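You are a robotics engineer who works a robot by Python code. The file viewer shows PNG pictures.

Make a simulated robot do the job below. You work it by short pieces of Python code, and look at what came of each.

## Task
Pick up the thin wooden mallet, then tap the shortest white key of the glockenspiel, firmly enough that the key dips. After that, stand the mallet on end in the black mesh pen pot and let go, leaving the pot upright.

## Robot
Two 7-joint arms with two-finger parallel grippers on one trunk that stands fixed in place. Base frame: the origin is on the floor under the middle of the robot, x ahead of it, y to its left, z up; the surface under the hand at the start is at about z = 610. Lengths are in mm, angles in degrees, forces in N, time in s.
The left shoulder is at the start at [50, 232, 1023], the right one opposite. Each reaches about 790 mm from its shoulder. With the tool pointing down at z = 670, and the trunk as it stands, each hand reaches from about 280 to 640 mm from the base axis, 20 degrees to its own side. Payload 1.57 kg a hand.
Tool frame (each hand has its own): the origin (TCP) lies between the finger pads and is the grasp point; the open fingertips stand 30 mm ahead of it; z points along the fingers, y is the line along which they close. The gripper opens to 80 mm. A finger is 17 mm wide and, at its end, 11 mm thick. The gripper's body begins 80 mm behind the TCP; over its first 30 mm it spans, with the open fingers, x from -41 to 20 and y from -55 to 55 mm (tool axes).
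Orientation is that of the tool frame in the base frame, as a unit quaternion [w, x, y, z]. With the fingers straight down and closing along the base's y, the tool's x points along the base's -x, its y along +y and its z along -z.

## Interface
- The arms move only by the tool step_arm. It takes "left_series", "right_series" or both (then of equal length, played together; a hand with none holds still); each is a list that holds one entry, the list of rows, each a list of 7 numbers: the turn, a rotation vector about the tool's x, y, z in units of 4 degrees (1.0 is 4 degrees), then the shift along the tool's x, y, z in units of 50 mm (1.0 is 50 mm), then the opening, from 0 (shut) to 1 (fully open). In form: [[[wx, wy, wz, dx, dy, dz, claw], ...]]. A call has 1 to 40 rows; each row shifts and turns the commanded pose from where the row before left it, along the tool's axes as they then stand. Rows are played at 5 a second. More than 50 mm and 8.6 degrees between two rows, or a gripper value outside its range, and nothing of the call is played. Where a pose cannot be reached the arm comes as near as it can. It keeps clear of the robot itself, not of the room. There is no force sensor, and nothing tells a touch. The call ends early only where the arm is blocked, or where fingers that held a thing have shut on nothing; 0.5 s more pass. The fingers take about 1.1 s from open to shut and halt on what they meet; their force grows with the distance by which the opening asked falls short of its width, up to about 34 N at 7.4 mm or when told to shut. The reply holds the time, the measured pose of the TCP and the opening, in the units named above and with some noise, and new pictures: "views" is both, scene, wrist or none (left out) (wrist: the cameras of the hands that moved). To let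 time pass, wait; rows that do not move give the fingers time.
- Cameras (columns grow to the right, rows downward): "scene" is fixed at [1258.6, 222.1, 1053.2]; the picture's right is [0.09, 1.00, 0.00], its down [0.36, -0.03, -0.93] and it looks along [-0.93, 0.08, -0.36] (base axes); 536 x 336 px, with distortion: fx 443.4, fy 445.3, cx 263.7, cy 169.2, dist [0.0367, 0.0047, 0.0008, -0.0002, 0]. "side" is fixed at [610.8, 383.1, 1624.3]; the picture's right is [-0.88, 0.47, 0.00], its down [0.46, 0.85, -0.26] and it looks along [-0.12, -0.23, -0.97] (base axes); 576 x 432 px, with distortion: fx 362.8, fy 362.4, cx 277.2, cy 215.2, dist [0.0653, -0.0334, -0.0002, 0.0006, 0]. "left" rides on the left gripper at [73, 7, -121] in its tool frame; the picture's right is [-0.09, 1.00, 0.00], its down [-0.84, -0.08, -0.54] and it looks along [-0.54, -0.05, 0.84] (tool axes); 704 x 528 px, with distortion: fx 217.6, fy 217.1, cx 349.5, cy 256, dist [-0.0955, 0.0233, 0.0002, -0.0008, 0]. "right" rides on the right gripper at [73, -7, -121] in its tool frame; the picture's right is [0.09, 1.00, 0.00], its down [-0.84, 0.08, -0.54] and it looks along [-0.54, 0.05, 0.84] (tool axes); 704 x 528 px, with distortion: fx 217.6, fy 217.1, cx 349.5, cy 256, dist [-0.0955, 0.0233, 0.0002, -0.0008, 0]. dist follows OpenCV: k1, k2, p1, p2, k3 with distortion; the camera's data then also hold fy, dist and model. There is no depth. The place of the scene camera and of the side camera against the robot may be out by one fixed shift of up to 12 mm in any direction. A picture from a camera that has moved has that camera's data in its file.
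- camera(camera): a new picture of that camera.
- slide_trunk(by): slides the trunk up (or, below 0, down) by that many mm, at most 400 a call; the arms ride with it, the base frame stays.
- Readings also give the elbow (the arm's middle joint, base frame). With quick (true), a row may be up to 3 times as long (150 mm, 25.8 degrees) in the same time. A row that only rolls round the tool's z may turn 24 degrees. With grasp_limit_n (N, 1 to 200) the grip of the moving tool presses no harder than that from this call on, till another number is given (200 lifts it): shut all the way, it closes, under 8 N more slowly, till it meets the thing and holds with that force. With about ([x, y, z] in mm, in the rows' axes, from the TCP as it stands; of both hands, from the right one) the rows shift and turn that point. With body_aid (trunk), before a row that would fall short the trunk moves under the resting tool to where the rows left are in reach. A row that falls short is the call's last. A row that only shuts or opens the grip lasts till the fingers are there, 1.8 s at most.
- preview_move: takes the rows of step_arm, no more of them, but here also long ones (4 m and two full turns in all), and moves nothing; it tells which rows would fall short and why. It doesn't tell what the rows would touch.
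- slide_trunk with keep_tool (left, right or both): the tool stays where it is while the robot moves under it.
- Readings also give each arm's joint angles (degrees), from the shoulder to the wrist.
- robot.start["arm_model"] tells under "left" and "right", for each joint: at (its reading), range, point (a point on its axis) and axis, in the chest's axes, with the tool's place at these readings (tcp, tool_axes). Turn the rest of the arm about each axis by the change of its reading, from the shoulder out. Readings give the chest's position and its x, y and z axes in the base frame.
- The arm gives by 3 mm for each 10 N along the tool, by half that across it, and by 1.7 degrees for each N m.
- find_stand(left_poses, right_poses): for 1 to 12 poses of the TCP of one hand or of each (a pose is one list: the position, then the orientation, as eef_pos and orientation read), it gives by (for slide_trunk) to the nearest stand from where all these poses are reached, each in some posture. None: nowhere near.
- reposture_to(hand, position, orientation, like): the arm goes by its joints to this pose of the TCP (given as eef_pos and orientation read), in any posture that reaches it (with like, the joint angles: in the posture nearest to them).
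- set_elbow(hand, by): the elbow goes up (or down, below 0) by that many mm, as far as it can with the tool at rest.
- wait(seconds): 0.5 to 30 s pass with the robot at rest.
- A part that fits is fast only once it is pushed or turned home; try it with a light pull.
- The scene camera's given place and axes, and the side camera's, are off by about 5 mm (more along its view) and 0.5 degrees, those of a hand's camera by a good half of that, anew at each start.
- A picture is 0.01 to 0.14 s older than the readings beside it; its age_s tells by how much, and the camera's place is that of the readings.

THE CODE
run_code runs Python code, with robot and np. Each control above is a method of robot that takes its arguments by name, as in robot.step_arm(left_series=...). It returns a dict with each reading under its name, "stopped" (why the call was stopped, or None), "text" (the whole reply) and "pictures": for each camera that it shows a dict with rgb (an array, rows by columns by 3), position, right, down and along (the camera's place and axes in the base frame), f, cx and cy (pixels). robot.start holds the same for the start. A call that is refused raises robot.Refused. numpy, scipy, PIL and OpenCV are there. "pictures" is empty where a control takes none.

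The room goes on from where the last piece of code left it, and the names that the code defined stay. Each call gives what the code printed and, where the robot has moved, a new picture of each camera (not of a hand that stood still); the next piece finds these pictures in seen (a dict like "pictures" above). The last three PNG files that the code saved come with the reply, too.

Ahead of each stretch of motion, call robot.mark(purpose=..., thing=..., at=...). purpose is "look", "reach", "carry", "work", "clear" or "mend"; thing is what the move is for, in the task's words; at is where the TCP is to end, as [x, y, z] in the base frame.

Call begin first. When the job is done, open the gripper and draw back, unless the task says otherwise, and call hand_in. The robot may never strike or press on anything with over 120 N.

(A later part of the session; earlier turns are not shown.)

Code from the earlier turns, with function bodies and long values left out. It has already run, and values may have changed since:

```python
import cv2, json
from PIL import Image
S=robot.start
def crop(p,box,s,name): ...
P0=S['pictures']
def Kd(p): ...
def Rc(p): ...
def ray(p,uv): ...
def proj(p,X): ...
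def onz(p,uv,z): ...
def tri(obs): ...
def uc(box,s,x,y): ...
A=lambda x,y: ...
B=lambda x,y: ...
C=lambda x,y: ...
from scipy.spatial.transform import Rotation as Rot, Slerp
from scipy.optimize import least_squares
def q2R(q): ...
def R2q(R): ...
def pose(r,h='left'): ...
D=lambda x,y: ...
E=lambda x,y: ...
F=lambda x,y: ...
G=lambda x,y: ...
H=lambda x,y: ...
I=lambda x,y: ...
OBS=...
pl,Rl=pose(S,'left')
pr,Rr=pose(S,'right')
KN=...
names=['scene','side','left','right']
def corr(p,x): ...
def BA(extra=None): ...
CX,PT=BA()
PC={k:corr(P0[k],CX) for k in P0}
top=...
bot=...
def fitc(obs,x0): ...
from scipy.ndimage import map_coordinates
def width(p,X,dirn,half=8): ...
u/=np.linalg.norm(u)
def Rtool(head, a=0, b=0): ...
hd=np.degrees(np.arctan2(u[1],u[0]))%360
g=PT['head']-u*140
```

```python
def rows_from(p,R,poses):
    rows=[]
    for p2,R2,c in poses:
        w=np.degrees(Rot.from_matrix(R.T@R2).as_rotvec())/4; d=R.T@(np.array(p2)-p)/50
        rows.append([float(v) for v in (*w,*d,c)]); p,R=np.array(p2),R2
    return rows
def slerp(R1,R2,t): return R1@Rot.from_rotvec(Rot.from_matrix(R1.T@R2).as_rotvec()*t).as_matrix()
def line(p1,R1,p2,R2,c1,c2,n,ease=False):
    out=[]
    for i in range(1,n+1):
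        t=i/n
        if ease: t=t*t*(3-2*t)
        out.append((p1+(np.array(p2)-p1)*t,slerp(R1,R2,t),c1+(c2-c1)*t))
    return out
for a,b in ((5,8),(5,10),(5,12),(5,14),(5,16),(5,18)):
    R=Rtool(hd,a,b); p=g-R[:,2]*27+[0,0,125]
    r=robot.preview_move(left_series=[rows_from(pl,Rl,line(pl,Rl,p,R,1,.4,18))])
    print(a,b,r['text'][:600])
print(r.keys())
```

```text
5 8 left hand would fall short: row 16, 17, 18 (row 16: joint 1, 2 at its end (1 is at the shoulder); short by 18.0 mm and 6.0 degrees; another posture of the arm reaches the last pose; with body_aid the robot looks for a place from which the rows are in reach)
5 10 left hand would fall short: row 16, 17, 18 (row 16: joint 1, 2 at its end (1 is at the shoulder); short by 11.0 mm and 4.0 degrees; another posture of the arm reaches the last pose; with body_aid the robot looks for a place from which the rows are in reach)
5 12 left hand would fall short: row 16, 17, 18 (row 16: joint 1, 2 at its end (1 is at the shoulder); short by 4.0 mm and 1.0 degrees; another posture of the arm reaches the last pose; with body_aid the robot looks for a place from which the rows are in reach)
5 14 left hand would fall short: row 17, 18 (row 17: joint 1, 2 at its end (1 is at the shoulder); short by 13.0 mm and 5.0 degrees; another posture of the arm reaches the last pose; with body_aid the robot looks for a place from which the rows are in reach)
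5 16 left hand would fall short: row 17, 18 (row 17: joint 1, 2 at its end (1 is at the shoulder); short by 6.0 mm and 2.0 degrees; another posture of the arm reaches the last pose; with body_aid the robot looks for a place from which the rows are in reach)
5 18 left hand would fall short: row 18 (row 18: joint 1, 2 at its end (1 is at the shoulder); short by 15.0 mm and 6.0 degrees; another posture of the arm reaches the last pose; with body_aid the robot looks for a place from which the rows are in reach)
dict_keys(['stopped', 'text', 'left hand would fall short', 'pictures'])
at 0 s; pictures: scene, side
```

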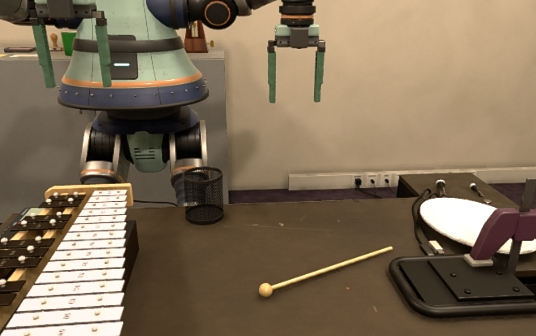

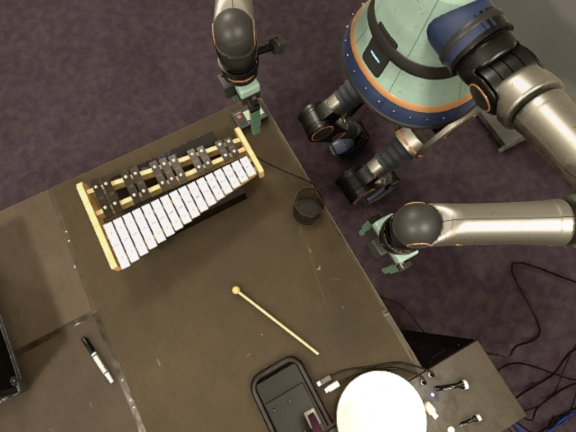

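```python
AM=S['arm_model']
def fk(q,h='left',chest=np.array([-1,1,1022.3])):
    m=AM[h]; R=np.eye(3); t=np.zeros(3); pts=[]
    for i in range(7):
        P=np.array(m['point'][i]); pts.append(R@P+t+chest)
        Ri=Rot.from_rotvec(np.array(m['axis'][i])*np.radians(q[i]-m['at'][i])).as_matrix()
        t=t+R@(P-Ri@P); R=R@Ri
    return R@np.array(m['tcp'])+t+chest, R@np.array(m['tool_axes']).T, np.array(pts)
rg=np.array(AM['left']['range'])
def ik(p,R,q0,dz=0,w=0.02,ez=None):
    ch=np.array([-1,1,1022.3+dz])
    def res(q):
        P,Q,pts=fk(q,'left',ch)
        r=[P-p,np.degrees(Rot.from_matrix(Q.T@R).as_rotvec())*3,w*(q-q0)]
        if ez is not None: r.append([0.1*(pts[3][2]-ch[2]-ez)])
        return np.concatenate(r)
    s=least_squares(res,np.clip(q0,rg[:,0]+1,rg[:,1]-1),bounds=(rg[:,0],rg[:,1]))
    return s.x,np.linalg.norm(s.fun[:6]),fk(s.x,'left',ch)[2]
np.set_printoptions(suppress=True,linewidth=160)
for b in (8,9,10,12):
  R=Rtool(hd,5,b); p=g-R[:,2]*27
  for q0 in ([80,40,-80,30,90,-80,100],[70,30,-30,30,30,-80,100],[80,40,80,30,90,-80,100],[80,40,-80,30,-90,80,-80]):
    q,e,pts=ik(p,R,np.array(q0,float),-125); print(b,q.round(),round(e,1),pts[3].round())
```

```text
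8 [ 83.  33. -82.  26.  86. -77. 108.] 0.0 [306. 375. 869.]
8 [ 73.  26. -26.  26.  36. -88. 102.] 0.0 [311. 354. 834.]
8 [ 71.  21.  -2.  26.  13. -90.  97.] 0.0 [316. 337. 827.]
8 [ 83.  33. -82.  26. -94.  77. -72.] 0.0 [306. 375. 869.]
9 [ 83.  35. -82.  31.  85. -76. 110.] 0.0 [301. 384. 867.]
9 [ 70.  27. -26.  31.  36. -88. 103.] 0.0 [306. 359. 825.]
9 [ 69.  21.  -2.  31.  14. -91.  98.] 0.0 [312. 339. 816.]
9 [ 83.  35. -82.  31. -95.  76. -70.] 0.0 [301. 384. 867.]
10 [ 82.  36. -82.  34.  85. -75. 112.] 0.0 [296. 392. 867.]
10 [ 68.  28. -25.  34.  36. -89. 105.] 0.0 [302. 363. 817.]
10 [ 67.  21.  -3.  34.  14. -91.  98.] 0.0 [309. 340. 807.]
10 [ 82.  36. -82.  34. -95.  75. -68.] 0.0 [296. 392. 867.]
12 [ 82.  39. -82.  40.  83. -74. 115.] 0.0 [287. 405. 865.]
12 [ 65.  29. -25.  40.  37. -89. 107.] 0.0 [294. 370. 805.]
12 [ 63.  22.  -3.  40.  16. -92. 100.] 0.0 [302. 342. 792.]
12 [ 82.  39. -82.  40. -97.  74. -65.] 0.0 [287. 405. 865.]
at 0 s; pictures: none, as the robot has not moved
```

```python
Rg=Rtool(hd,4,8.5); pg=g-Rg[:,2]*27
ph=pg-Rg[:,2]*45+[0,0,125]
qh,e,pts=ik(ph,Rg,np.array([85,35,-85,30,90,-78,110.]),0); print(qh.round(),e,ph.round())
q0=np.array(S['left_joint angles'])
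for t in np.linspace(0,1,9):
    P,Q,pts=fk(q0+(qh-q0)*t); print(P.round(),Q[:,2].round(2),pts[3].round())
htool=Rg.T@(PT['head']-pg); print(htool)
key=np.mean([PT[k] for k in('k1','k2','k3','k4')],0); print(key)
for dz in (0,40):
  for h,inc in ((280,25),(295,25),(270,25),(280,35)):
    R=Rtool(h,4-inc,0); p=key+[0,0,10]-R@htool
    q,e,pts=ik(p,R,qh,dz); print('tap',dz,h,inc,p.round(),q.round(),round(e,1),'elbow',pts[3].round(),'wrist',pts[5].round(),'cam',(p+R@[73,7,-121]).round())
  for h in (270,240,210,180):
    R=Rtool(h,4-65,0); p=np.array([405,193,622])-R@htool
    q,e,pts=ik(p,R,q,dz); print('pot',dz,h,p.round(),q.round(),round(e,1),'elbow',pts[3].round(),'wrist',pts[5].round(),'cam',(p+R@[73,7,-121]).round())
```

```text
[ 88.  38. -87.  36.  88. -81. 114.] 0.00467703627317145 [613. 423. 811.]
[368. 386. 874.] [-0. -0. -1.] [ 111.  506. 1117.]
[378. 453. 865.] [ 0.08 -0.08 -0.99] [  79.  521. 1081.]
[384. 497. 834.] [ 0.14 -0.18 -0.97] [  68.  527. 1035.]
[398. 512. 789.] [ 0.17 -0.26 -0.95] [ 80. 525. 990.]
[426. 500. 747.] [ 0.16 -0.33 -0.93] [112. 514. 955.]
[465. 472. 719.] [ 0.13 -0.36 -0.92] [158. 494. 938.]
[513. 442. 717.] [ 0.1  -0.32 -0.94] [210. 467. 942.]
[564. 424. 745.] [ 0.1  -0.2  -0.98] [258. 435. 970.]
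[613. 423. 811.] [ 0.16 -0.   -0.99] [ 294.  397. 1017.]
[139.88099628  -0.60257432  32.73966765]
[503.98817104  31.7384019  714.64344028]
tap 0 280 25 [483. 149. 805.] [  92.   19.  -97.   78.   86. -104.  159.] 0.0 elbow [ 334.  309. 1029.] wrist [ 496.   75. 1001.] cam [495.  38. 892.]
tap 0 295 25 [453. 139. 805.] [ 111.   12. -126.   81.  115.  -85.  172.] 0.1 elbow [ 325.  278. 1117.] wrist [ 485.   71. 1001.] cam [494.  35. 892.]
tap 0 270 25 [503. 151. 805.] [  92.   18.  -97.   76.   82. -102.  147.] 0.0 elbow [ 335.  305. 1030.] wrist [ 503.   75. 1001.] cam [496.  39. 892.]
tap 0 280 35 [486. 133. 825.] [  94.    9.  -99.   69.   85. -112.  158.] 0.0 elbow [ 343.  260. 1037.] wrist [ 504.   27. 1005.] cam [500.   9. 891.]
pot 0 270 [404. 232. 760.] [  93.   11. -126.   92.   82. -115.  170.] 0.0 elbow [ 341.  274. 1026.] wrist [404.  49. 862.] cam [397.  91. 755.]
pot 0 240 [424. 227. 760.] [  99.   12. -133.  110.   63. -106.  163.] 0.0 elbow [ 339.  279. 1054.] wrist [332.  68. 862.] cam [347. 108. 755.]
pot 0 210 [439. 213. 760.] [ 106.   14. -145.  125.   38.  -94.  157.] 0.0 elbow [ 331.  292. 1086.] wrist [280. 121. 862.] cam [313. 149. 755.]
pot 0 180 [444. 194. 760.] [ 103.   36. -147.  133.   -0.  -80.  133.] 0.0 elbow [ 292.  397. 1060.] wrist [261. 194. 862.] cam [303. 201. 755.]
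tap 40 280 25 [483. 149. 805.] [  87.   18.  -98.   77.   82. -100.  159.] 0.0 elbow [ 335.  306. 1047.] wrist [ 496.   75. 1001.] cam [495.  38. 892.]
tap 40 295 25 [453. 139. 805.] [ 108.    9. -131.   80.  115.  -79.  172.] 0.1 elbow [ 331.  266. 1143.] wrist [ 485.   71. 1001.] cam [494.  35. 892.]
tap 40 270 25 [503. 151. 805.] [ 88.  17. -99.  75.  79. -98. 148.] 0.0 elbow [ 336.  302. 1048.] wrist [ 503.   75. 1001.] cam [496.  39. 892.]
tap 40 280 35 [486. 133. 825.] [  89.    8. -101.   68.   82. -109.  158.] 0.0 elbow [ 343.  257. 1055.] wrist [ 504.   27. 1005.] cam [500.   9. 891.]
pot 40 270 [404. 232. 760.] [  85.   11. -124.   87.   76. -115.  170.] 0.0 elbow [ 339.  273. 1027.] wrist [404.  49. 862.] cam [397.  91. 755.]
pot 40 240 [424. 227. 760.] [  91.   12. -134.  105.   58. -106.  163.] 0.0 elbow [ 341.  278. 1055.] wrist [332.  68. 862.] cam [347. 108. 755.]
pot 40 210 [439. 213. 760.] [  98.   13. -146.  120.   34.  -95.  159.] 0.0 elbow [ 338.  288. 1087.] wrist [280. 121. 862.] cam [313. 149. 755.]
pot 40 180 [444. 194. 760.] [  95.   34. -147.  127.   -5.  -81.  135.] 0.0 elbow [ 300.  389. 1067.] wrist [261. 194. 862.] cam [303. 201. 755.]
at 0 s; pictures: none, as the robot has not moved
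```

```python
FL=np.diag([-1,-1,1.])
def RT(h,a=0,b=0): return Rtool(h,a,b)@FL   # mallet head toward tool -x
Rg=RT(hd,5,8.5); pg=g-Rg[:,2]*27
ph=pg-Rg[:,2]*45+[0,0,125]
for fr in (1.0,0.8,0.6,0.4):
  pp=pl+(ph-pl)*fr; RR=slerp(Rl,Rg,fr)
  for ez in (40,0,-40,-80,-120,-160):
    q,e,pts=ik(pp,RR,np.array([70,35,-60,40,70,-78,-60.]),0,w=0.005,ez=ez)
    Ps=np.array([fk(q0+(q-q0)*t)[0] for t in np.linspace(0,1,21)])
    d=(pp-pl)/np.linalg.norm(pp-pl); dev=np.linalg.norm(np.cross(Ps-pl,d),axis=1).max()
    print(fr,ez,q.round(),round(e,1),pts[3].round(),'len',np.linalg.norm(np.diff(Ps,axis=0),axis=1).sum().round(),np.linalg.norm(pp-pl).round(),'dev',dev.round(),'sink',(min(pp[2],pl[2])-Ps[:,2].min()).round())
r=robot.preview_move(left_series=[rows_from(pl,Rl,line(pl,Rl,pg+[0,0,125],Rg,1,.4,18))]); print(r['text'])
for b in (8.5,12,15):
    R=RT(hd,5,b); print(robot.find_stand(left_poses=[list(map(float,g-R[:,2]*27))+list(map(float,R2q(R)))])['text'])
```

```text
1.0 40 [ 102.   34. -131.   37.  126.  -69.  -71.] 0.0 [ 298.  387. 1062.] len 548.0 254.0 dev 182.0 sink 145.0
1.0 0 [ 90.  38. -92.  37.  93. -79. -67.] 0.0 [ 293.  400. 1022.] len 484.0 254.0 dev 146.0 sink 100.0
1.0 -40 [ 78.  35. -53.  37.  61. -89. -69.] 0.0 [296. 390. 982.] len 486.0 254.0 dev 164.0 sink 65.0
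1.0 -80 [ 70.  20.   4.  37.   7. -99. -84.] 0.2 [316. 335. 947.] len 627.0 254.0 dev 242.0 sink 36.0
1.0 -120 [  70.   19.    7.   38.    5. -100.  -84.] 1.3 [316. 332. 944.] len 633.0 254.0 dev 245.0 sink 35.0
1.0 -160 [  69.   19.    7.   39.    5. -100.  -84.] 2.3 [315. 331. 941.] len 628.0 254.0 dev 243.0 sink 35.0
0.8 40 [ 103.   49. -113.   61.  102.  -75.  -42.] 0.0 [ 252.  444. 1062.] len 397.0 203.0 dev 111.0 sink 83.0
0.8 0 [ 90.  51. -87.  61.  87. -84. -42.] 0.0 [ 251.  448. 1022.] len 374.0 203.0 dev 114.0 sink 63.0
0.8 -40 [ 76.  48. -62.  61.  72. -93. -43.] 0.0 [254. 441. 982.] len 375.0 203.0 dev 126.0 sink 47.0
0.8 -80 [  65.   42.  -36.   61.   54. -103.  -48.] 0.0 [263. 420. 942.] len 396.0 203.0 dev 142.0 sink 37.0
0.8 -120 [  59.   27.   -5.   61.   22. -113.  -62.] 0.0 [285. 364. 903.] len 461.0 203.0 dev 178.0 sink 30.0
0.8 -160 [  59.   18.   10.   62.    3. -115.  -71.] 0.6 [298. 328. 896.] len 514.0 203.0 dev 204.0 sink 29.0
0.6 40 [ 106.   58. -110.   77.   97.  -80.  -21.] 0.0 [ 216.  473. 1062.] len 315.0 153.0 dev 89.0 sink 59.0
0.6 0 [ 89.  59. -85.  78.  86. -89. -21.] 0.0 [ 217.  476. 1022.] len 298.0 153.0 dev 96.0 sink 45.0
0.6 -40 [ 74.  57. -60.  78.  75. -98. -22.] 0.0 [221. 469. 982.] len 300.0 153.0 dev 104.0 sink 34.0
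0.6 -80 [  62.   50.  -38.   78.   62. -107.  -26.] 0.0 [230. 452. 942.] len 312.0 153.0 dev 115.0 sink 28.0
0.6 -120 [  55.   42.  -21.   78.   48. -115.  -32.] 0.1 [242. 425. 909.] len 332.0 153.0 dev 127.0 sink 26.0
0.6 -160 [  55.   42.  -21.   78.   48. -115.  -32.] 0.8 [242. 425. 908.] len 332.0 153.0 dev 127.0 sink 26.0
0.4 40 [ 109.   66. -109.   90.   95.  -85.   -2.] 0.0 [ 183.  493. 1062.] len 252.0 102.0 dev 76.0 sink 45.0
0.4 0 [ 89.  66. -82.  90.  87. -94.  -2.] 0.0 [ 185.  495. 1022.] len 236.0 102.0 dev 82.0 sink 33.0
0.4 -40 [  70.   63.  -56.   90.   78. -103.   -3.] 0.0 [192. 488. 982.] len 235.0 102.0 dev 87.0 sink 25.0
0.4 -80 [  57.   57.  -35.   90.   68. -112.   -6.] 0.0 [201. 473. 942.] len 243.0 102.0 dev 94.0 sink 22.0
0.4 -120 [  53.   54.  -29.   91.   64. -115.   -8.] 0.5 [206. 465. 928.] len 248.0 102.0 dev 97.0 sink 21.0
0.4 -160 [  53.   54.  -28.   91.   64. -115.   -8.] 1.1 [205. 465. 927.] len 247.0 102.0 dev 97.0 sink 21.0
left hand would fall short: row 16, 17, 18 (row 16: joint 1, 2 at its end (1 is at the shoulder); short by 15.0 mm and 3.0 degrees; another posture of the arm reaches the last pose; with body_aid the robot looks for a place from which the rows are in reach)
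by: None
by: None
by: -100.0
at 0 s; pictures: scene, side
```

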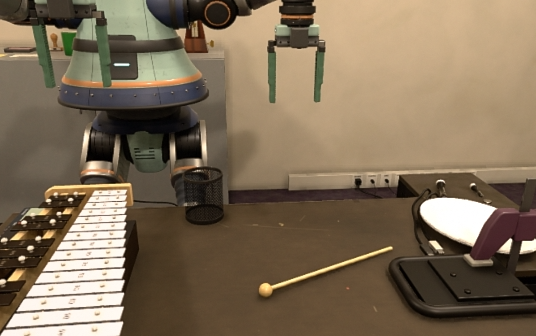

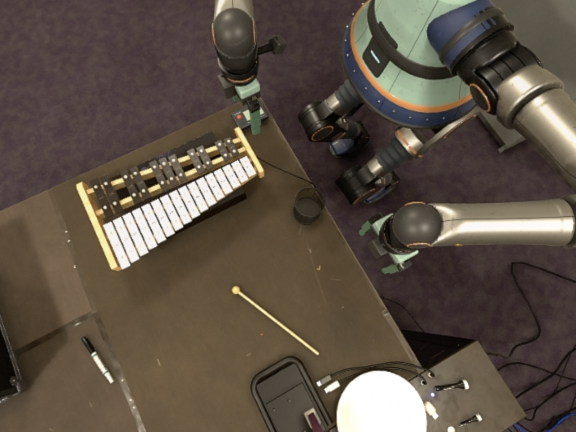

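```python
from math import comb
def bez(cp,t):
    n=len(cp)-1; return sum(comb(n,i)*t**i*(1-t)**(n-i)*np.array(c,float) for i,c in enumerate(cp))
pe=pg+[0,0,125]
for c1 in ([369,386,780],[330,386,760],[369,460,780],[369,520,800],[300,480,780],[369,386,700]):
    cp=[pl,c1,pe+[-60,0,50],pe]
    ps=[(bez(cp,t),slerp(Rl,Rg,min(1,t*1.15)),1) for t in np.linspace(0,1,21)[1:]]
    r=robot.preview_move(left_series=[rows_from(pl,Rl,ps)]); print(c1,r['text'][:200])
```

```text
[369, 386, 780] left hand would fall short: row 17, 18, 19, 20 (row 17: joint 1, 2 at its end (1 is at the shoulder); short by 5.0 mm and 1.0 degrees; another posture of the arm reaches the last pose; with body_aid t
[330, 386, 760] left hand would fall short: row 17, 18, 19, 20 (row 17: joint 1, 2 at its end (1 is at the shoulder); short by 3.0 mm and 0.0 degrees; another posture of the arm reaches the last pose; with body_aid t
[369, 460, 780] left hand would fall short: row 17, 18, 19, 20 (row 17: joint 1, 2 at its end (1 is at the shoulder); short by 6.0 mm and 1.0 degrees; another posture of the arm reaches the last pose; with body_aid t
[369, 520, 800] left hand would fall short: row 17, 18, 19, 20 (row 17: joint 1, 2 at its end (1 is at the shoulder); short by 6.0 mm and 1.0 degrees; another posture of the arm reaches the last pose; with body_aid t
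[300, 480, 780] left hand would fall short: row 18, 19, 20 (row 18: joint 1, 2 at its end (1 is at the shoulder); short by 17.0 mm and 1.0 degrees; another posture of the arm reaches the last pose; with body_aid the 
[369, 386, 700] left hand would fall short: row 17, 18, 19, 20 (row 17: joint 1, 2 at its end (1 is at the shoulder); short by 7.0 mm and 1.0 degrees; another posture of the arm reaches the last pose; with body_aid t
at 0 s; pictures: scene, side
```

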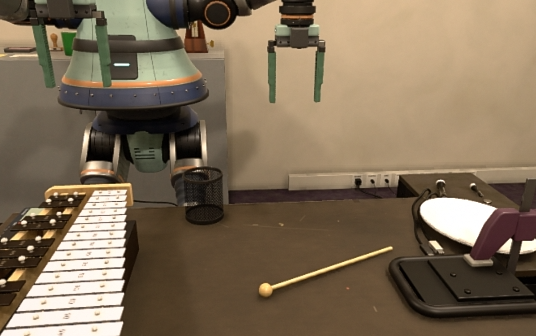

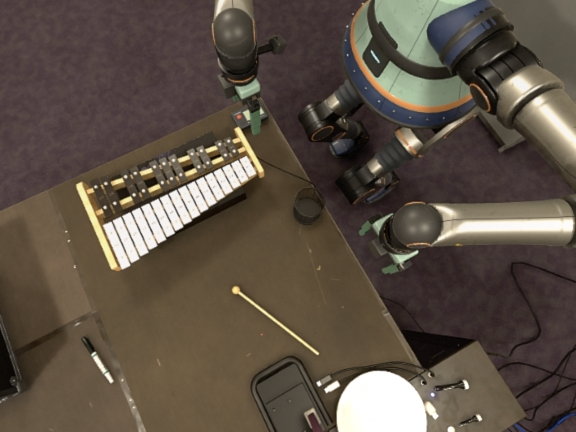

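```python
from scipy.optimize import minimize
def ang(A_,B_): return np.degrees(Rot.from_matrix(A_.T@B_).magnitude())
def cost(q,show=False):
    T=[fk(q0+(q-q0)*t) for t in np.linspace(0,1,9)]
    L=sum(np.linalg.norm(T[i+1][0]-T[i][0]) for i in range(8)); W=sum(ang(T[i][1],T[i+1][1]) for i in range(8))
    L2=np.linalg.norm(T[-1][0]-ph); W2=ang(T[-1][1],Rg)
    if show:
        print(q.round(),L,L2,W,W2)
        for t in T: print(t[0].round(),t[1][:,2].round(2),t[2][3].round())
    return L+1.15*L2+2*(W+1.15*W2)+2*max(0,820-T[-1][0][2])
s=minimize(cost,np.array([70,63,-56,90,78,-100,-3.]),bounds=[(55,110),(20,70),(-120,0),(20,130),(0,150),(-105,-40),(-100,50)],method='L-BFGS-B',options={'maxiter':60})
cost(s.x,True); qm=s.x
```

```text
[ 55.  70. -41.  96.  78. -91. -39.] 199.22475852380325 147.75888837748957 62.01572168404907 8.939288975041535
[368. 386. 874.] [-0. -0. -1.] [ 111.  506. 1117.]
[369. 420. 876.] [ 0.06 -0.   -1.  ] [  88.  515. 1100.]
[370. 446. 873.] [ 0.1  -0.01 -0.99] [  73.  522. 1077.]
[374. 462. 864.] [ 0.14 -0.03 -0.99] [  66.  526. 1052.]
[383. 469. 854.] [ 0.17 -0.05 -0.98] [  68.  528. 1027.]
[397. 466. 844.] [ 0.19 -0.07 -0.98] [  79.  526. 1003.]
[417. 456. 837.] [ 0.21 -0.08 -0.97] [ 98. 522. 985.]
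[442. 440. 837.] [ 0.23 -0.07 -0.97] [122. 515. 973.]
[469. 420. 844.] [ 0.26 -0.05 -0.97] [150. 505. 970.]
at 0 s; pictures: none, as the robot has not moved
```

```python
pm=np.array([485,422,838.]); Rm=RT(hd,6,12)
q,e,pts=ik(pm,Rm,np.array([62,67,-48,92,78,-90,-42.]),0); print(q.round(),e); cost(q,True)
robot.mark(purpose='reach',thing='thin wooden mallet',at=[float(v) for v in pg])
r=robot.reposture_to(hand='left',position=pm.tolist(),orientation=[float(v) for v in R2q(Rm)],like=[float(v) for v in q])
print(r['text'])
pc,Rcm=pose(r)
for b in (6,7,8,8.5,10):
    R=RT(hd,5,b); p=g-R[:,2]*27+[0,0,125]
    print(b,robot.preview_move(left_series=[rows_from(pc,Rcm,line(pc,Rcm,p,R,1,.4,10))])['text'][:300])
```

```text
[ 62.  67. -50.  92.  76. -92. -46.] 0.0009603675355997242
[ 62.  67. -50.  92.  76. -92. -46.] 229.6322328366767 130.57267171798057 69.31441033724181 3.640181667159261
[368. 386. 874.] [-0. -0. -1.] [ 111.  506. 1117.]
[370. 425. 875.] [ 0.06 -0.   -1.  ] [  87.  516. 1098.]
[370. 454. 870.] [ 0.1  -0.01 -0.99] [  71.  523. 1073.]
[375. 471. 858.] [ 0.13 -0.03 -0.99] [  66.  527. 1046.]
[385. 477. 844.] [ 0.16 -0.05 -0.99] [  71.  527. 1019.]
[402. 472. 832.] [ 0.18 -0.07 -0.98] [ 86. 525. 996.]
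[426. 460. 825.] [ 0.19 -0.07 -0.98] [109. 519. 979.]
[454. 442. 827.] [ 0.21 -0.05 -0.98] [138. 510. 971.]
[485. 422. 838.] [ 0.23 -0.01 -0.97] [169. 498. 974.]
time_s: 3.2
left_eef_pos: [484.0, 422.0, 836.6]
left_orientation: [0.099, 0.537, 0.836, 0.059]
left_finger_gap: 79.9
left_joint angles: [60.6, 66.8, -47.5, 92.0, 75.0, -92.5, -46.5]
left_elbow: [168.1, 499.7, 971.6]
right_eef_pos: [473.3, -2.2, 929.6]
right_orientation: [0.0, 0.001, 1.0, 0.0]
right_finger_gap: 80.0
right_joint angles: [99.9, 6.7, -81.5, 70.6, -83.8, 102.3, -114.6]
right_elbow: [339.6, -248.1, 1076.7]
trunk travel left (down, up): [-191.0, 252.0]
chest position: [-1.0, 1.0, 1022.4]
chest axes: [[1.0, 0.0, 0.0], [0.0, 1.0, 0.0], [0.0, 0.0, 1.0]]
6 every row is in reach
7 every row is in reach
8 every row is in reach
8.5 every row is in reach
10 every row is in reach
at 3 s; pictures: scene, left, side
```

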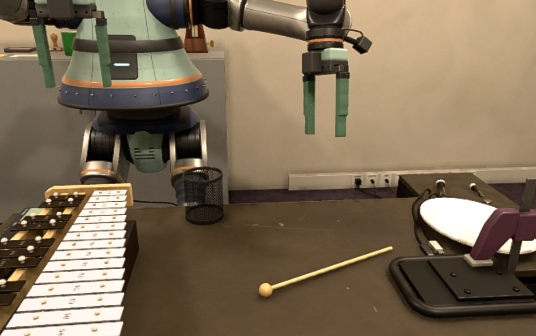

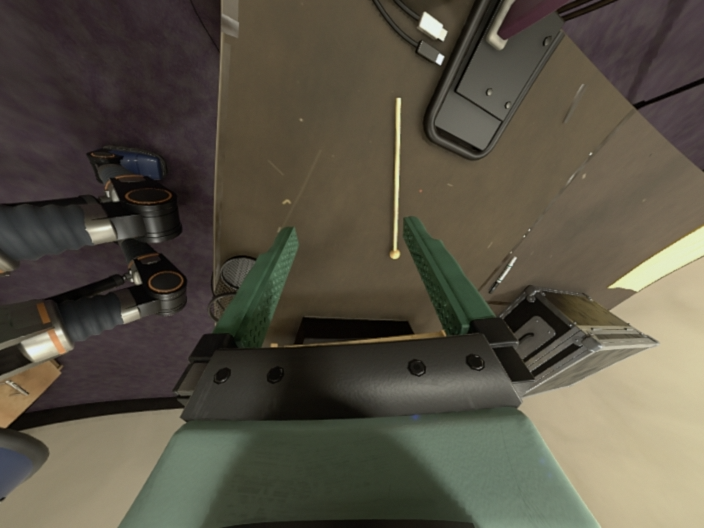

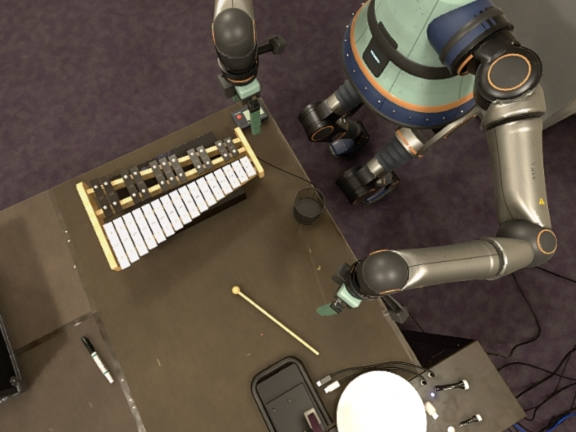

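```python
def named(P):
    for k in P: P[k]['name']=k
    return P
P1=named(dict(seen))
print('knee L',tri([(PC['side'],(367,187)),(PC['left'],(235,65)),(PC['right'],(428,12))]))
print('knee R',tri([(PC['side'],(318,122)),(PC['left'],(120,80))]))
print('edge',onz(PC['side'],(325,207),608),onz(PC['side'],(280,130),608),onz(PC['side'],(385,310),608))
c=corr(P1['left'],CX)
for k in ('head','end','crumb','red','dot','crumb2'): print(k,proj(c,PT[k]).round(1))
crop(P1['left'],(260,80,460,280),6,'a.png')
crop(P1['scene'],(290,60,370,145),10,'b.png')
crop(P1['side'],(305,270,375,330),12,'c.png')
```

```text
knee L (array([148. , 157. , 380.3]), [28.0, 10.0, 19.4])
knee R (array([ 146.3, -140.8,  369. ]), [1.9, 1.9])
edge [351.41940781 207.87939984 608.        ] [349.38963093 -70.11065405 608.        ] [355.74973565 531.61449423 608.        ]
head [[394.1 252.7]]
end [[398.3  94.1]]
crumb [[286.1 199.8]]
red [[419.7 189.1]]
dot [[300.8 117.2]]
crumb2 [[278.6 228. ]]
at 3 s; pictures: a.png, b.png, c.png
```

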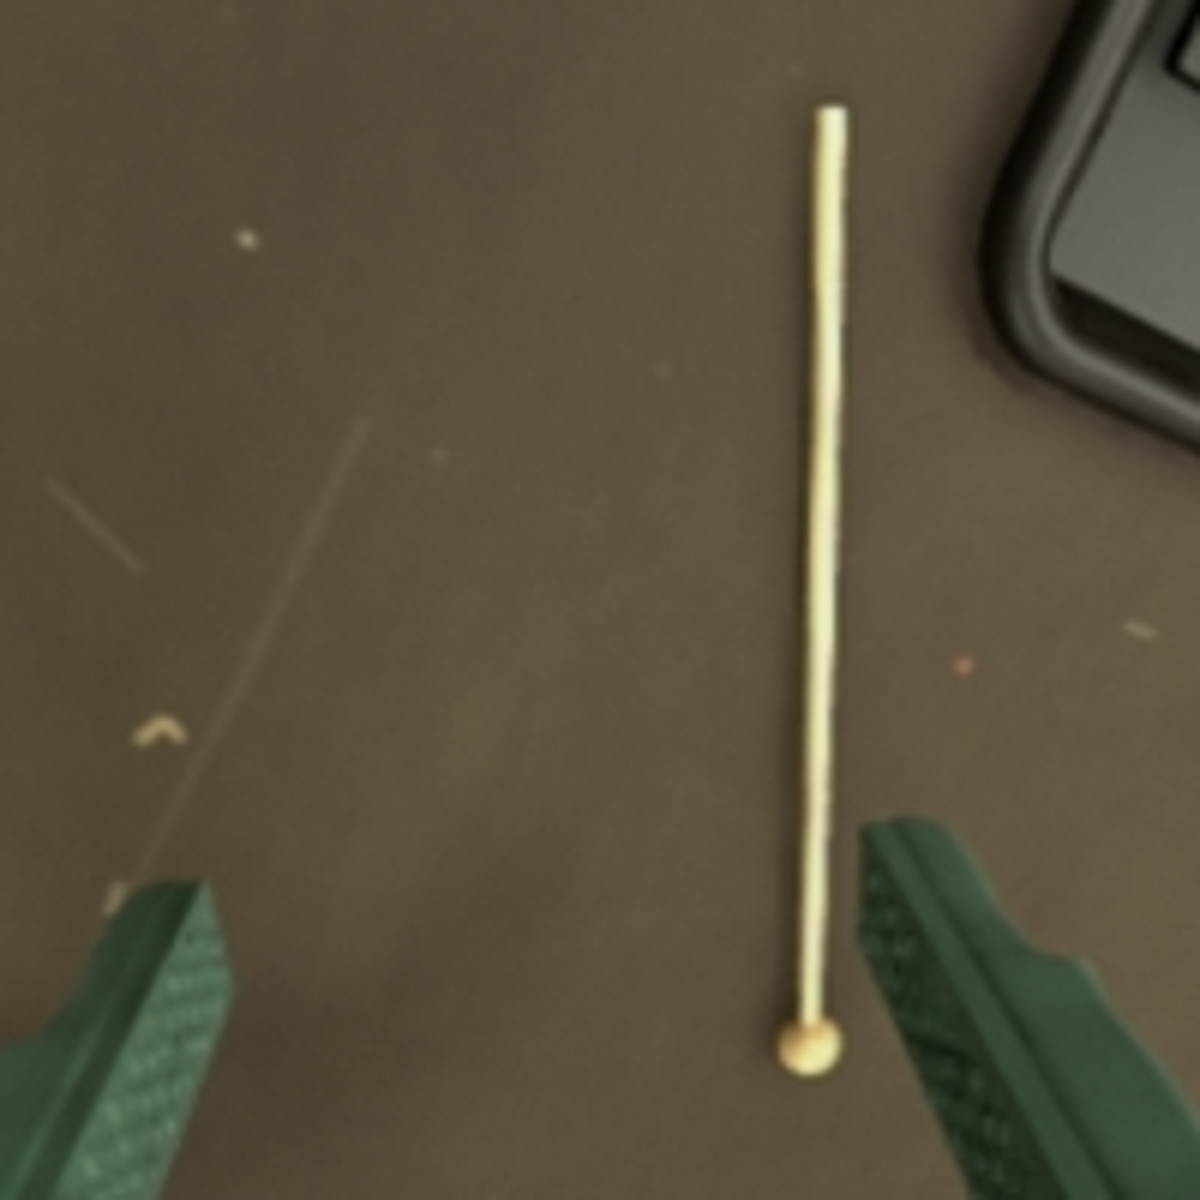

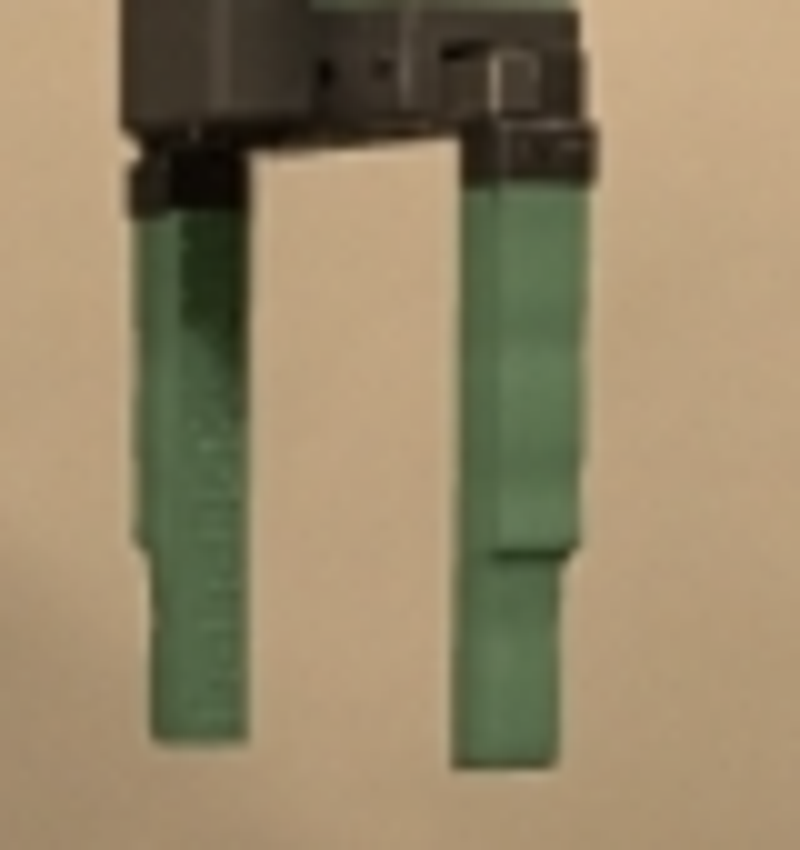

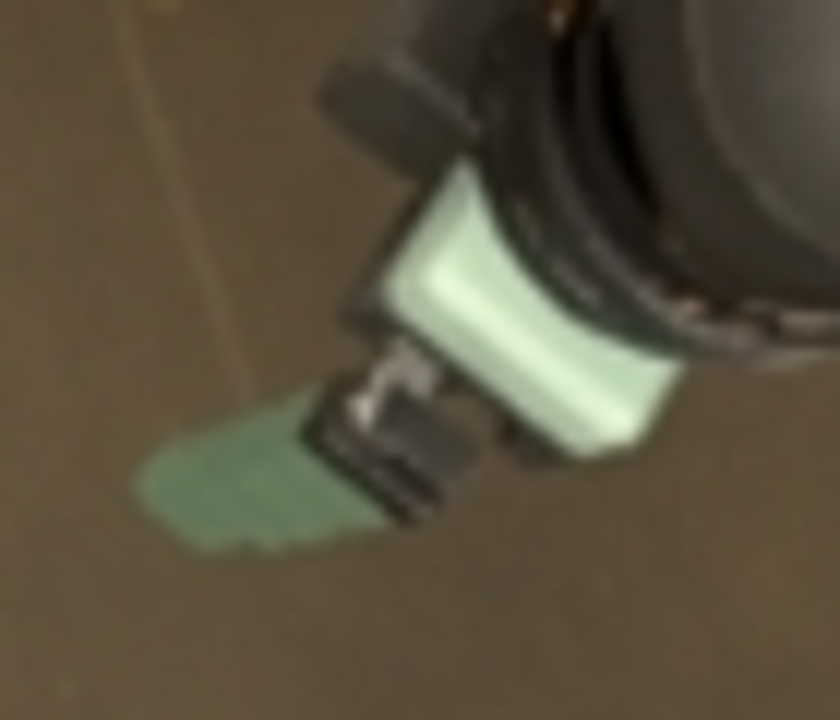

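```python
J=lambda x,y:(P1['left'],uc((260,80),6,x,y))
for k,xy in dict(head=(810,1046),end=(832,107),crumb=(160,729),red=(964,665),dot=(247,239)).items(): OBS[k].append(J(*xy))
KN+= [(pc+Rcm@[0,-45.5,30],(P0['scene'],uc((290,60),10,200,739))),(pc+Rcm@[0,45.5,30],(P0['scene'],uc((290,60),10,505,766)))]
robot.mark(purpose='reach',thing='thin wooden mallet',at=[float(v) for v in pg])
r=robot.slide_trunk(by=-120); print(r['text'])
pc,Rcm=pose(r)
P2=named({'right':robot.camera(camera='right')['pictures']['right'],'left':robot.camera(camera='left')['pictures']['left']})
Rg=RT(hd,5,7.5); pg=g-Rg[:,2]*27; ph=pg-Rg[:,2]*30
def go(ps,**kw):
    global pc,Rcm
    r=robot.step_arm(left_series=[rows_from(pc,Rcm,ps)],**kw)
    pc,Rcm=np.array(ps[-1][0]),ps[-1][1]
    p,R=pose(r); print('stopped',r['stopped'],'t',r['time_s'],'pos',p,'err',(p-pc).round(1),round(ang(R,Rcm),2),'gap',r['left_finger_gap'],r['left_joint angles'],'chest',r['chest position'])
    return r
def sm(t): return t*t*(3-2*t)
cp=[pc,ph-Rg[:,2]*35,ph]
ps=[(bez(cp,sm(t)*.5+t*.5),slerp(Rcm,Rg,sm(t)),1-0.72*min(1,t*1.2)) for t in np.linspace(0,1,9)[1:]]
if r['stopped'] is None: r3=go(ps)
```

```text
time_s: 5.2
left_eef_pos: [484.8, 423.3, 718.4]
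left_orientation: [0.1, 0.539, 0.834, 0.059]
left_finger_gap: 79.9
left_joint angles: [61.5, 67.0, -48.3, 91.8, 75.5, -92.4, -47.0]
left_elbow: [170.8, 498.7, 851.5]
right_eef_pos: [474.5, -1.8, 810.3]
right_orientation: [0.0, 0.001, 1.0, 0.0]
right_finger_gap: 80.0
right_joint angles: [100.1, 6.7, -81.4, 70.5, -83.6, 102.4, -114.7]
right_elbow: [341.2, -247.5, 954.6]
trunk travel left (down, up): [-71.0, 372.0]
chest position: [0.5, 0.4, 903.0]
chest axes: [[1.0, 0.0, 0.0], [0.0, 1.0, 0.0], [0.0, 0.0, 1.0]]
stopped None t 7.3 pos [615.9 423.7 671.8] err [-0.3 -0.2  0.4] 0.32 gap 22.8 [77.8, 33.5, -54.5, 32.1, 62.6, -86.9, -71.4] chest [0.5, 0.4, 903.0]
at 7 s; pictures: scene, right, left, side
```

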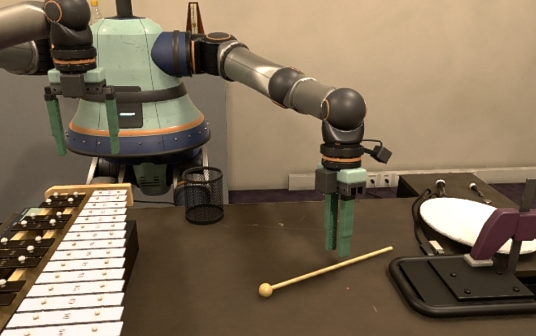

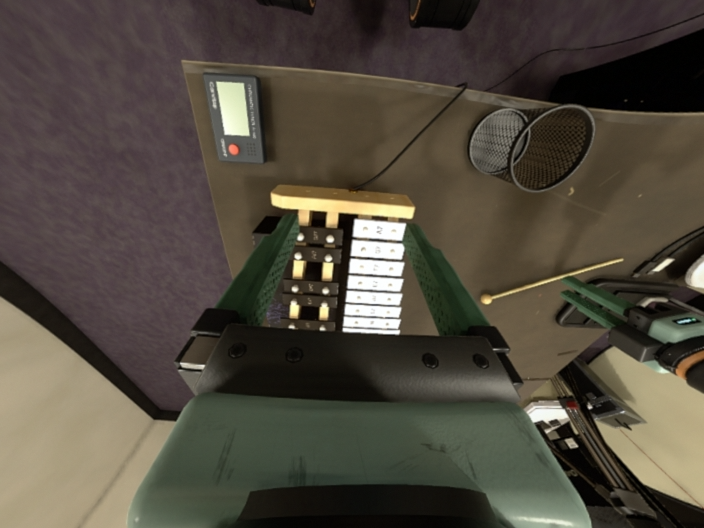

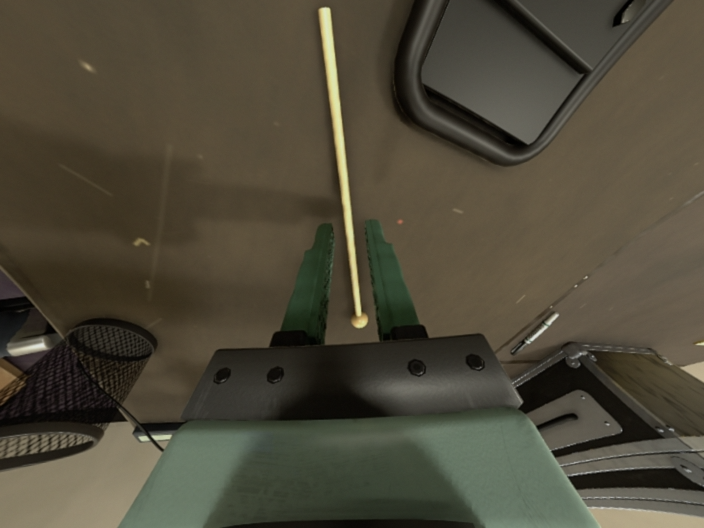

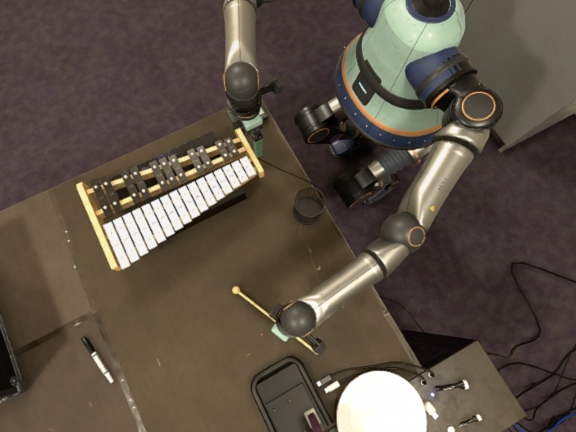

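```python
P3=named(dict(seen))
def patches(items,name,h=12,s=10):
    # items: (picture, centre) ; tiles with a cross at the centre
    tiles=[]
    for p,uv,lab in items:
        M=np.array([[1/s,0,uv[0]-h],[0,1/s,uv[1]-h]])
        t=cv2.warpAffine(np.ascontiguousarray(p['rgb']),M,(2*h*s,2*h*s),flags=cv2.INTER_CUBIC|cv2.WARP_INVERSE_MAP)
        cv2.drawMarker(t,(h*s,h*s),(0,0,255),cv2.MARKER_CROSS,14,1); cv2.putText(t,lab,(3,14),0,.5,(0,255,255),1); tiles.append(t)
    while len(tiles)%5: tiles.append(np.zeros_like(tiles[0]))
    Image.fromarray(np.vstack([np.hstack(tiles[i:i+5]) for i in range(0,len(tiles),5)])).save(name)
IT=[]
for p in (P2['left'],P3['left']):
    for k in ('head','end','crumb','red','dot'): IT.append((p,proj(corr(p,CX),PT[k])[0],k))
p=P3['right']
for k in ('head','end','crumb','button','pin1','pin2','k1','k3','k4','b1','b2','b3','b4','b5','b6'): IT.append((p,proj(corr(p,CX),PT[k])[0],k))
patches(IT,'a.png')
crop(P3['scene'],(310,220,370,280),14,'b.png')
crop(P3['right'],(545,250,635,310),12,'c.png')
```

```text
at 7 s; pictures: a.png, b.png, c.png
```

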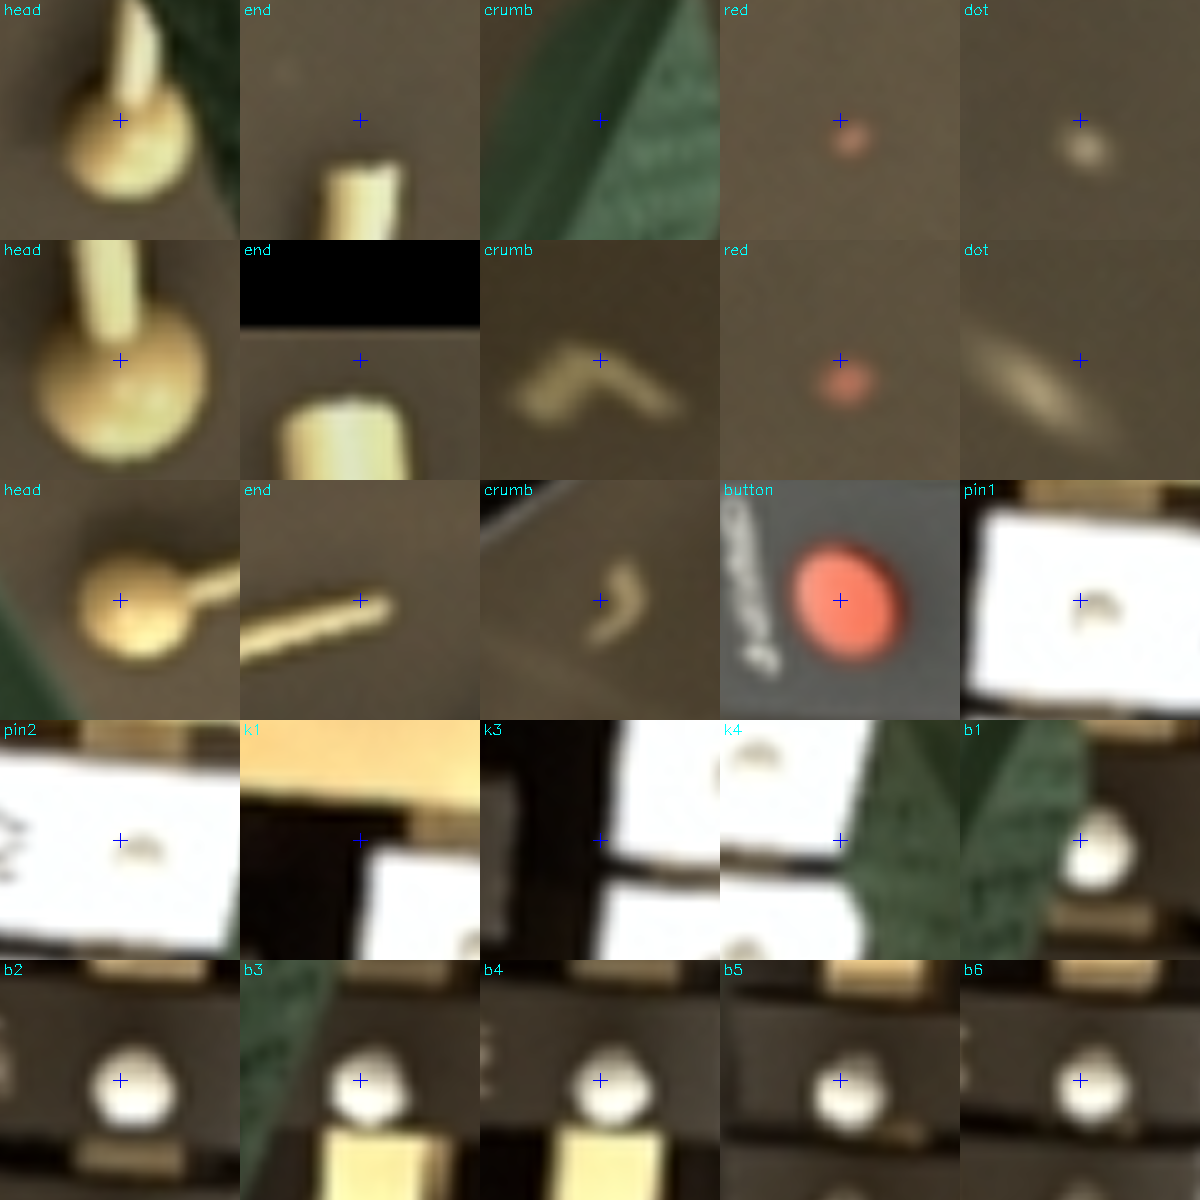

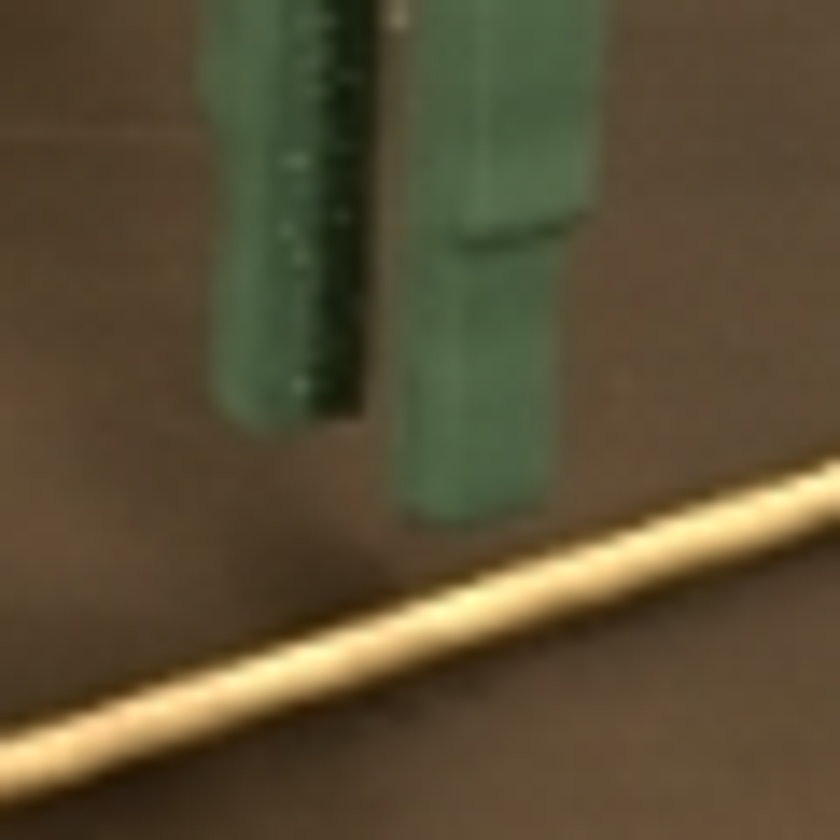

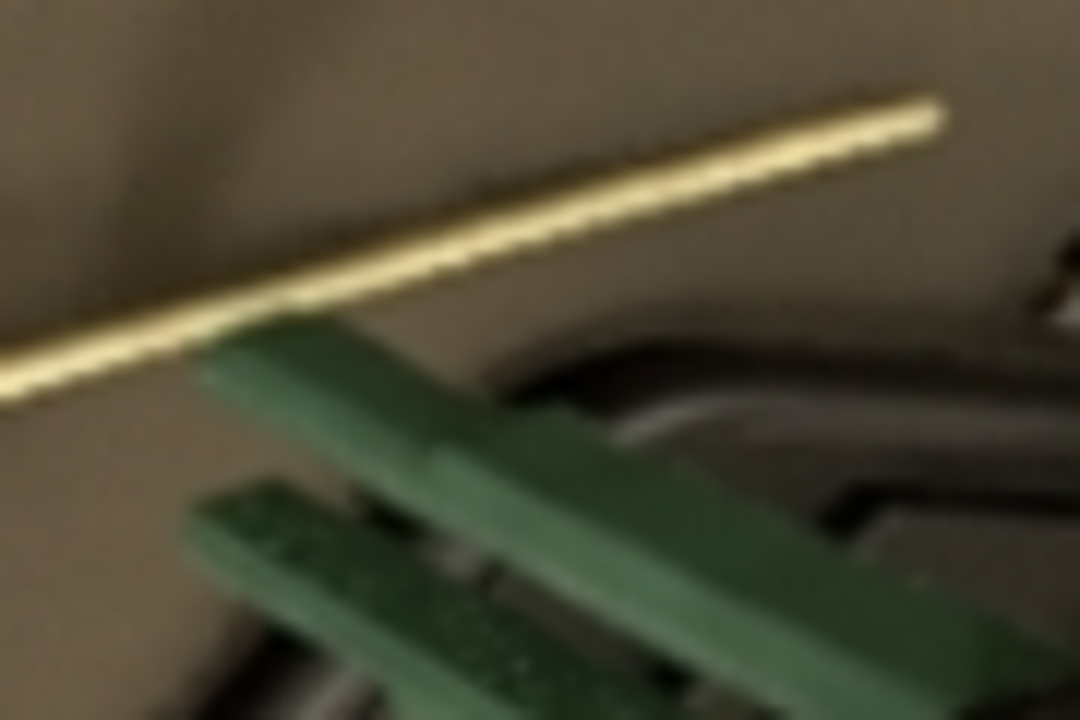

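```python
picks={0:(128,139),1:(364,166),3:(850,139),4:(1086,148),5:(121,380),6:(342,415),7:(590,385),8:(846,382),9:(1034,390),
10:(135,606),11:(390,606),12:(624,604),13:(846,603),14:(1097,612),15:(139,855),16:(370,848),17:(610,853),19:(1096,849),20:(133,1087),21:(370,1085),22:(612,1085),23:(851,1093),24:(1092,1086)}
for i,(x,y) in picks.items():
    p,uv,k=IT[i]; OBS[k].append((p,(uv[0]+(x-(i%5)*240-120)/10,uv[1]+(y-(i//5)*240-120)/10)))
p3,R3=pose(r3)
KN+=[(p3+R3@[-7.5,22,30],(P0['scene'],uc((310,220),14,450,530))),(p3+R3@[-7.5,-11.4,30],(P0['scene'],uc((310,220),14,262,437))),
     (p3+R3@[-7.5,11.4,30],(P3['right'],uc((545,250),12,190,508))),(p3+R3@[7.5,11.4,30],(P3['right'],uc((545,250),12,280,477)))]
CX,PT=BA()
PC={k:corr(P0[k],CX) for k in P0}
u=PT['head']-PT['end']; print(np.linalg.norm(u)); u/=np.linalg.norm(u)
c=corr(P3['left'],CX); print([width(c,PT['head']-u*s,u,14 if s==0 else 9) for s in (0,60,120,180,240)])
print('stick in tool',R3.T@(PT['head']-u*140-p3),R3.T@u)
im=cv2.resize(P3['left']['rgb'][200:260,300:400],None,fx=12,fy=12,interpolation=cv2.INTER_CUBIC)
for x in (-8.5,8.5):
  for y in (-22.4,-11.4,11.4,22.4):
    a=proj(c,p3+R3@[x,y,30])[0]; cv2.circle(im,(int((a[0]-300+.5)*12),int((a[1]-200+.5)*12)),3,(255,0,0),-1)
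Image.fromarray(im).save('a.png')
```

```text
rms 0.8590450173659585 max 4.212915005875573
[[ 1.21  0.35  3.24 -0.06 -0.35 -0.01]
 [-0.3   0.54  1.2   0.06 -0.02 -0.24]
 [-1.18 -1.51  2.15 -0.17 -0.41 -0.12]
 [-2.76  0.19  2.37  0.25 -0.08 -0.45]] [-0.9 16.3 -8.5]
head [682.4 294.9 620.6] [0.6 0.7 0.7]
end [567.1 538.8 615.1] [0.6 0.6 1. ]
crumb [454.9 349.8 609.5] [0.5 0.5 0.7]
red [674.1 428.1 609.2] [0.6 0.7 0.8]
dot [450.3 469.3 610.1] [0.6 0.5 0.7]
crumb2 [451.9 296.1 609. ] [0.8 0.7 1. ]
pin1 [502.2  15.6 715.7] [0.8 0.7 0.8]
pin2 [502.2  46.8 715.6] [0.8 0.6 0.8]
k1 [492.1   2.6 714.2] [0.8 0.7 0.9]
k2 [492.1  60.  713.9] [0.7 0.6 0.9]
k3 [513.3   2.9 714.8] [0.8 0.7 0.9]
k4 [513.   60.7 714.2] [0.8 0.7 0.8]
button [ 443.2 -155.8  631.1] [1.  1.3 1.7]
b1 [515.4 -54.8 720.9] [0.8 0.8 0.9]
b2 [515.5 -22.  720.5] [0.8 0.7 0.8]
b3 [540.6 -57.8 720.6] [0.8 0.7 0.8]
b4 [540.7 -23.  720.7] [0.8 0.7 0.8]
b5 [591.6 -64.3 720.2] [0.9 0.7 0.9]
b6 [591.8 -25.2 720.6] [0.8 0.7 0.8]
b7 [617.2 -67.2 720.4] [1.  0.8 0.9]
b8 [617.4 -26.4 719.9] [0.9 0.7 0.8]
fr [472.2  63.1 719.1] [0.9 0.8 1. ]
KN [ 2.6  0.2  2.1 -0.1 -0.4 -0.8 -1.1 -0.2  0.2 -0.8 -0.8  1.2  0.5  0.8  0.5  1.   0.8  0.6  0.6  0.2  1.6 -0.4 -0.7 -0.5 -1.1 -0.5]
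269.78786168058974
[(np.float64(17.1), np.float64(-1.22)), (np.float64(6.1), np.float64(0.1)), (np.float64(6.0), np.float64(0.05)), (np.float64(6.2), np.float64(-0.02)), (np.float64(6.3), np.float64(0.1))]
stick in tool [ 0.00963905 -2.23994874 54.48822736] [-0.99755252  0.00519722  0.06972778]
at 7 s; pictures: a.png
```

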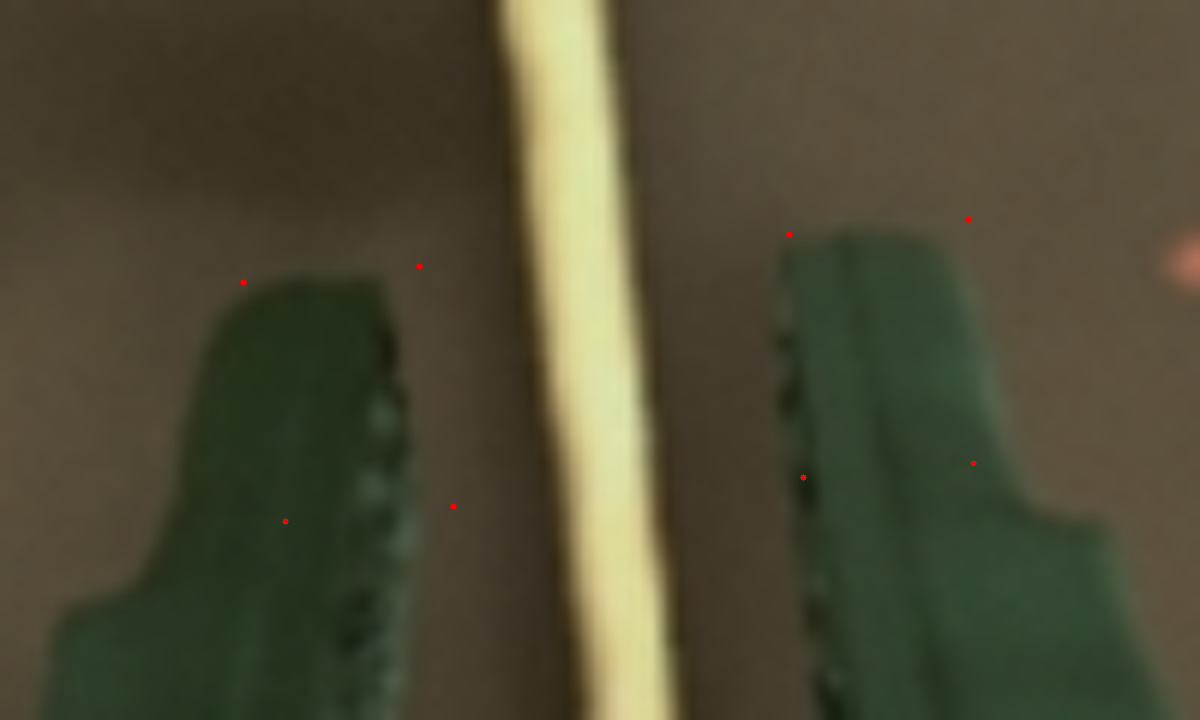

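```python
tip=p3+R3@[0,-1.3,30]; d=(tip[2]-613.0)/-R3[2,2]
pg=pc+R3@[0,-1.3,d]; print(d,pg)
robot.mark(purpose='reach',thing='thin wooden mallet',at=[float(v) for v in pg])
ps=[(pc+(pg-pc)*t,Rcm,c) for t,c in ((.35,.22),(.7,.22),(.92,.22),(1,.22))]+[(pg,Rcm,0.0)]
print(robot.preview_move(left_series=[rows_from(pc,Rcm,ps)])['text'])
r4=go(ps)
```

```text
29.404264515841465 [619.71567958 422.6797847  642.18747393]
every row is in reach
stopped None t 8.9 pos [619.7 420.6 641.3] err [-0.  -2.1 -0.9] 0.23 gap 5.1 [77.1, 29.8, -54.4, 24.4, 61.8, -82.8, -74.6] chest [0.5, 0.4, 903.0]
at 9 s; pictures: scene, left, side
```

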